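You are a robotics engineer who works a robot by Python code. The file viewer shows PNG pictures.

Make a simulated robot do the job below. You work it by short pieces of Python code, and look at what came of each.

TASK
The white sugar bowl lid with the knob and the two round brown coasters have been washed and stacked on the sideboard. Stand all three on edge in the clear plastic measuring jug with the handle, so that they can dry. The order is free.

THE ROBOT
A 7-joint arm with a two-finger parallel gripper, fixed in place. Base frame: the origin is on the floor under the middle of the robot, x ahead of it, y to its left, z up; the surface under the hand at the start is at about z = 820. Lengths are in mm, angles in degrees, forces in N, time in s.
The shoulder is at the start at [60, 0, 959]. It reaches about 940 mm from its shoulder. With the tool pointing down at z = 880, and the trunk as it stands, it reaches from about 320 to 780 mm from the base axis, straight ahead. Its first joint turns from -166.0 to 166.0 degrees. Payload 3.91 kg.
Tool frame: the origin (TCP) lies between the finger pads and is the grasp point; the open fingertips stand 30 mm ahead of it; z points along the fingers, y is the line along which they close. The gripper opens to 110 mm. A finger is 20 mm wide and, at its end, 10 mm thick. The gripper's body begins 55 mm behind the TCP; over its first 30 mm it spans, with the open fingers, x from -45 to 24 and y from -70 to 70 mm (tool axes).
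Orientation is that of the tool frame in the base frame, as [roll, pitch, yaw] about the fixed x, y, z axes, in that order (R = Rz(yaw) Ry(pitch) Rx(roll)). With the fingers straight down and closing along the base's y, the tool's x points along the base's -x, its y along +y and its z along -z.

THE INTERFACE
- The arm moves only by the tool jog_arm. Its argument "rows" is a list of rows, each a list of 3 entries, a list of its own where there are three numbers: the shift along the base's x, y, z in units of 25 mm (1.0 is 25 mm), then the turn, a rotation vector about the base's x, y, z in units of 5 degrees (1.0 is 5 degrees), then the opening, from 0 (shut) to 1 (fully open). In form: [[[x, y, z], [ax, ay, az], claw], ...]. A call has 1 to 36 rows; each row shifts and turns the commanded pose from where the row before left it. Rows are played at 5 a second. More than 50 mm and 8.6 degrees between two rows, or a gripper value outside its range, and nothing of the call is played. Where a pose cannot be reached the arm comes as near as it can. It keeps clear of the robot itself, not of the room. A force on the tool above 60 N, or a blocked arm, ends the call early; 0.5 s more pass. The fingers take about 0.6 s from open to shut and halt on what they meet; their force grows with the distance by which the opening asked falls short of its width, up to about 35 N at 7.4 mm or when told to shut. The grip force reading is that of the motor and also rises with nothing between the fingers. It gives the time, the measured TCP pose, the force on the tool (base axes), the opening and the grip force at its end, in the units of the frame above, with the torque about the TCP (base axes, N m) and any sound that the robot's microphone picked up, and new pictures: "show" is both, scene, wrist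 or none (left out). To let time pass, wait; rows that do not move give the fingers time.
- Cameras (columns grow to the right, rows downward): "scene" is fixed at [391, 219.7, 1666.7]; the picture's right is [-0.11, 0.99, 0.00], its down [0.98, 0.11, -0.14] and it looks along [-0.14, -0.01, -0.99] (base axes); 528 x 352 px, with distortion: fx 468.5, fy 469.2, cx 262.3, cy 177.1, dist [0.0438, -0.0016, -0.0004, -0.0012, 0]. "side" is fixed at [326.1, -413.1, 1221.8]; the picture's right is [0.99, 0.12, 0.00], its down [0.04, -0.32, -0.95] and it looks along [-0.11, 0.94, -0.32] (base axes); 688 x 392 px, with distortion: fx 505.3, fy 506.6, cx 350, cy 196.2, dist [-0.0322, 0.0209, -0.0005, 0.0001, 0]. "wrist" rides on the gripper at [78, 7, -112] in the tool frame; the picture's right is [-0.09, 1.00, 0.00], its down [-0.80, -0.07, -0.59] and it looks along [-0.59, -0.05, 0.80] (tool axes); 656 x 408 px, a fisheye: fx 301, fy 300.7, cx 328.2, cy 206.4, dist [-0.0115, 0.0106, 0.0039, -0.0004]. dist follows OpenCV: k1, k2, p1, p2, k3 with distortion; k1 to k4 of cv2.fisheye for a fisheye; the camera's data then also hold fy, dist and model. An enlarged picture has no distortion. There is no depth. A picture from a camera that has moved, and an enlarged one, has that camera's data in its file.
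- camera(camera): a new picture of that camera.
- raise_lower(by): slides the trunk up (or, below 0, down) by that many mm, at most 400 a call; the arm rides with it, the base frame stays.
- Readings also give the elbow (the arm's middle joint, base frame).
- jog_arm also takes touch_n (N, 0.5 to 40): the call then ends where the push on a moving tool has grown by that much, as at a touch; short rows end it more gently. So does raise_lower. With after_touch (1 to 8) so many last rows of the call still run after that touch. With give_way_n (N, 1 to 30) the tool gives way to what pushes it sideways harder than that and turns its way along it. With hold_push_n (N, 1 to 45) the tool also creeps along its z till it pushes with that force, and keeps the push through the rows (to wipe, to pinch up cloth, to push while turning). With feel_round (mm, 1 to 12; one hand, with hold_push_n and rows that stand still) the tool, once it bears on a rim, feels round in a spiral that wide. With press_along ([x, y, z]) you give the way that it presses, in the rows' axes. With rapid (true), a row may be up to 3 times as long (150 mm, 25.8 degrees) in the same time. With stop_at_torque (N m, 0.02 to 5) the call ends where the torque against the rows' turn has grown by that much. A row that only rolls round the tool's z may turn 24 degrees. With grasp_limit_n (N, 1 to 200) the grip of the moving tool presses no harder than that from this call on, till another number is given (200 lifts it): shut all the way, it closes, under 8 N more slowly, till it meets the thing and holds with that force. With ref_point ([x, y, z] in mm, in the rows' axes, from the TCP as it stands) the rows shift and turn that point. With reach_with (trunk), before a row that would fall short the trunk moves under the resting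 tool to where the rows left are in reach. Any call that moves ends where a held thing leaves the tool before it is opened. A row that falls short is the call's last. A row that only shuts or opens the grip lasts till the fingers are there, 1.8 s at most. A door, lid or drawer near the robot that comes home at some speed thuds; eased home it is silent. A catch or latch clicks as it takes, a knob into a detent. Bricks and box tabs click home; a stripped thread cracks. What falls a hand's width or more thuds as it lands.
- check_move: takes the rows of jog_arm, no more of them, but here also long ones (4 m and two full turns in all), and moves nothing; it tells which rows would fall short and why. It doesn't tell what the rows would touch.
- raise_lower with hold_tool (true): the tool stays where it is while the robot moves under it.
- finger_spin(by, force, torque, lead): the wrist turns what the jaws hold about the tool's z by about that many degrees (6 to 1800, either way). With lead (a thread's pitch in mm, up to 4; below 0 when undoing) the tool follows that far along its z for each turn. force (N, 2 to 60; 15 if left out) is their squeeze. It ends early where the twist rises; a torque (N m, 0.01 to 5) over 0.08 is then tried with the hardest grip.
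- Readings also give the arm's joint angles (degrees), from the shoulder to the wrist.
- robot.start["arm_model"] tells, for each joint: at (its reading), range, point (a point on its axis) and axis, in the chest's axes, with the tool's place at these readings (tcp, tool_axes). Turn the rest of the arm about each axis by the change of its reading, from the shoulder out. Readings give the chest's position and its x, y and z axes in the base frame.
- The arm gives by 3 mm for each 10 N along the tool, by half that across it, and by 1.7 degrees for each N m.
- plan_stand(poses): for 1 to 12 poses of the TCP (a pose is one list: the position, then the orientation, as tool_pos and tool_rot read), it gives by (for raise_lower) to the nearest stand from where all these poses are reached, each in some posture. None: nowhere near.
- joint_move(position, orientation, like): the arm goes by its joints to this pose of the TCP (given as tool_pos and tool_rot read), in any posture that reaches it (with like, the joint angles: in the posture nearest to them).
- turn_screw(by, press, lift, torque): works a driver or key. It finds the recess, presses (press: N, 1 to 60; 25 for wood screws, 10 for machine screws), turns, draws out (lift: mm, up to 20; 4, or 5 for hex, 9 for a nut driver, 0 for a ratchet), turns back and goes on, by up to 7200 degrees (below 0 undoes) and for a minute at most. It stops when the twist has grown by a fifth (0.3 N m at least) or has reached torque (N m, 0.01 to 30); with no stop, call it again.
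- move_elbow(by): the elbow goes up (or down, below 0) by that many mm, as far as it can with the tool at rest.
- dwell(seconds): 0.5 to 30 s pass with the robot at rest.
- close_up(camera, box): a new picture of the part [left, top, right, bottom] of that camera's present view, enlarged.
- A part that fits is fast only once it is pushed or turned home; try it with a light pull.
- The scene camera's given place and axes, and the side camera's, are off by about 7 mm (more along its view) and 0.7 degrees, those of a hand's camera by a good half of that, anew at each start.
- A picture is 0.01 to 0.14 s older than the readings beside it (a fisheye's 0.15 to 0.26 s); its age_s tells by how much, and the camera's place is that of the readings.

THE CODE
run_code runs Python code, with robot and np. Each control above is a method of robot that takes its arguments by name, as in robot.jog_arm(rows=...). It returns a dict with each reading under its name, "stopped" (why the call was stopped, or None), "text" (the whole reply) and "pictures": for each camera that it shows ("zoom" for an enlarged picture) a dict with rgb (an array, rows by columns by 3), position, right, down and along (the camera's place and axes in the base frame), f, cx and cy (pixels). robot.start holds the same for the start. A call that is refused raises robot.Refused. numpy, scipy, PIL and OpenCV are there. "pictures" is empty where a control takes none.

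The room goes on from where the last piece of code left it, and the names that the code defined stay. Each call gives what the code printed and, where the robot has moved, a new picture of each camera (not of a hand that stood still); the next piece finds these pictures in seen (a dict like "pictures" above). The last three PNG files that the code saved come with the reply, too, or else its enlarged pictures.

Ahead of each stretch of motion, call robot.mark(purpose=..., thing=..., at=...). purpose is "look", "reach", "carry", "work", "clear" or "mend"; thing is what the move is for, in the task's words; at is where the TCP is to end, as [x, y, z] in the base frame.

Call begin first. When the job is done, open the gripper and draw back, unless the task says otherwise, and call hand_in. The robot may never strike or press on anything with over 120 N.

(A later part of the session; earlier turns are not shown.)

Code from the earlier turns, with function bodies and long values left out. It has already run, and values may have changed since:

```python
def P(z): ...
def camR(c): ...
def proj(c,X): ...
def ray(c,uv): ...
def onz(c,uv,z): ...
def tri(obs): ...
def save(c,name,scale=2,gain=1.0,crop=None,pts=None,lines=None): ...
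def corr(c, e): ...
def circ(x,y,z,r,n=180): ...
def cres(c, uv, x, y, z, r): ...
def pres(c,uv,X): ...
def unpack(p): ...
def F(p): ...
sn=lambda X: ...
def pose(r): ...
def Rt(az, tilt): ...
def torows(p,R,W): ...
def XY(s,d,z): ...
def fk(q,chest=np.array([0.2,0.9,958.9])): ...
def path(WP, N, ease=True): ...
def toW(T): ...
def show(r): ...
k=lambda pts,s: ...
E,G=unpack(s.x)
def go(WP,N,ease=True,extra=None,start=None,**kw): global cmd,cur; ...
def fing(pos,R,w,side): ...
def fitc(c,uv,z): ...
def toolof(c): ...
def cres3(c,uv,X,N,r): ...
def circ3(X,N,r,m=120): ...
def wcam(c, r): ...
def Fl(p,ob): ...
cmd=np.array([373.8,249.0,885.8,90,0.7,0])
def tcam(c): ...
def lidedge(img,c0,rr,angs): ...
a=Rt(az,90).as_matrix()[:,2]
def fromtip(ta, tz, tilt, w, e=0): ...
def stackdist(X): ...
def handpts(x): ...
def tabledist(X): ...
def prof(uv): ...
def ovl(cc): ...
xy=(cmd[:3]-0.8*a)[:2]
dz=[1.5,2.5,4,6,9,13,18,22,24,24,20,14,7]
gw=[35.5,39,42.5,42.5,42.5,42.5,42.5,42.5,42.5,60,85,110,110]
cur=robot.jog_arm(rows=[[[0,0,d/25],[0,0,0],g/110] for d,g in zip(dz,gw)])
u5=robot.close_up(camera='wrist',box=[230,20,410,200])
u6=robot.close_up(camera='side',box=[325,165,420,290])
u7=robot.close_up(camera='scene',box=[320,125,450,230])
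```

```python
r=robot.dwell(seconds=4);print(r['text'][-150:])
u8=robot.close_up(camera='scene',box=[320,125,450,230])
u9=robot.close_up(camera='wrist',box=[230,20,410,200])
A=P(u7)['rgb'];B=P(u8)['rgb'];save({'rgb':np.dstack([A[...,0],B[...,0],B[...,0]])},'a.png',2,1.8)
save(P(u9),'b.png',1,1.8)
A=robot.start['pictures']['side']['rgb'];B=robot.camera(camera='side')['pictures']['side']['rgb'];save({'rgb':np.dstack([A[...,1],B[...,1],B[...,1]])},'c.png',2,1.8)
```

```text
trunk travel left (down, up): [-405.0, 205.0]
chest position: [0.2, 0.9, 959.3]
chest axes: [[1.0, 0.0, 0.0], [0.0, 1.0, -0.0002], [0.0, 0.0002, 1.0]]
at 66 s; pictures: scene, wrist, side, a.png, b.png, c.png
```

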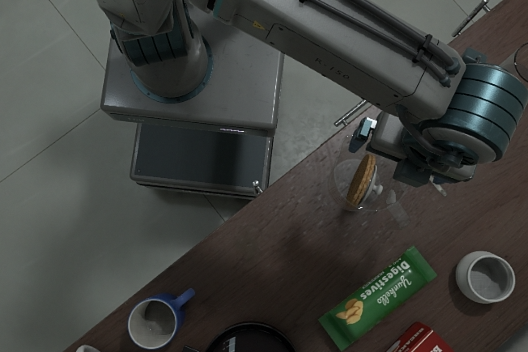

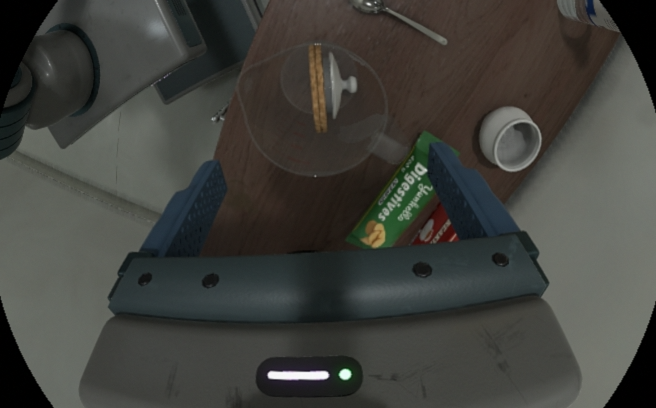

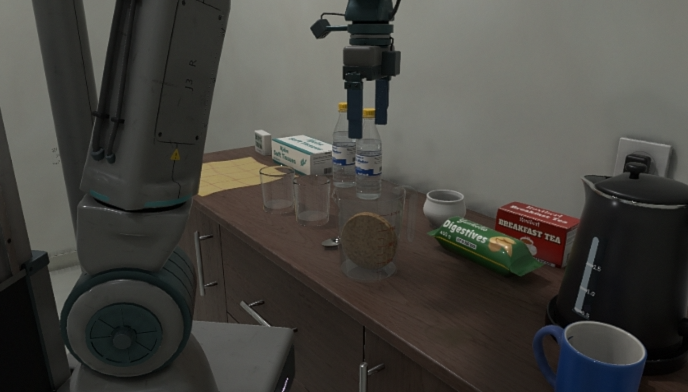

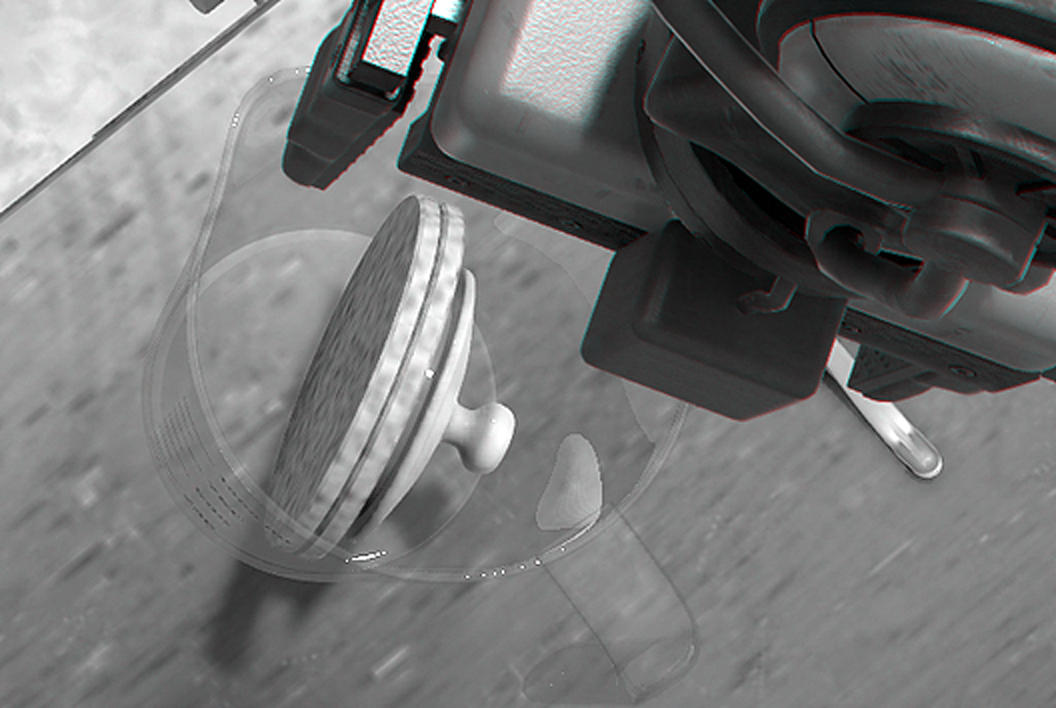

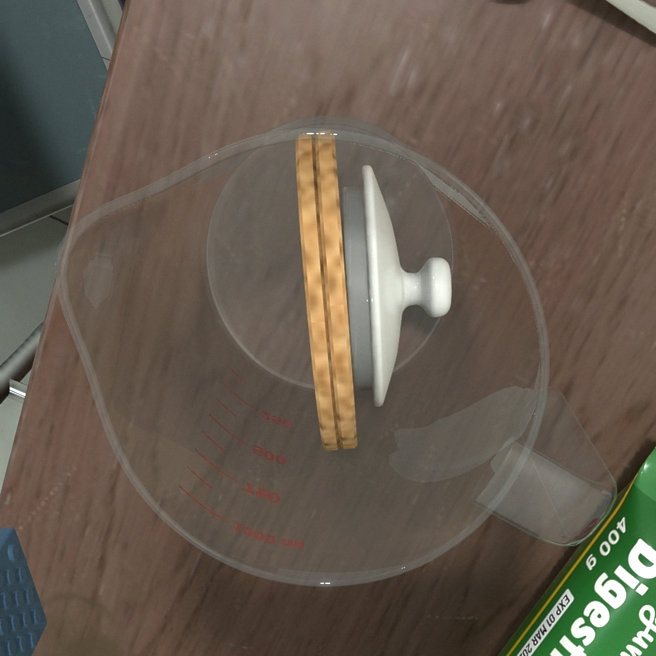

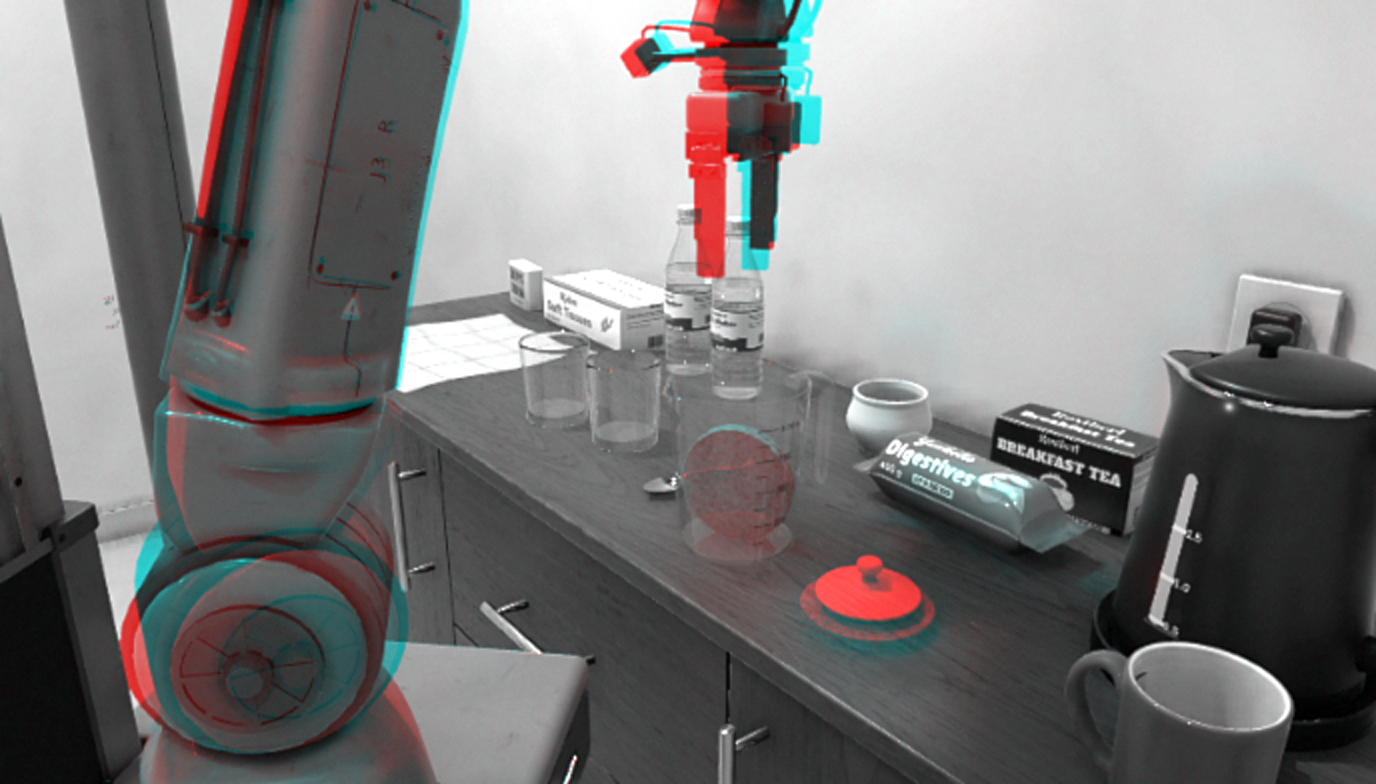

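Request:
hand_in()

```text
Handed in.
```

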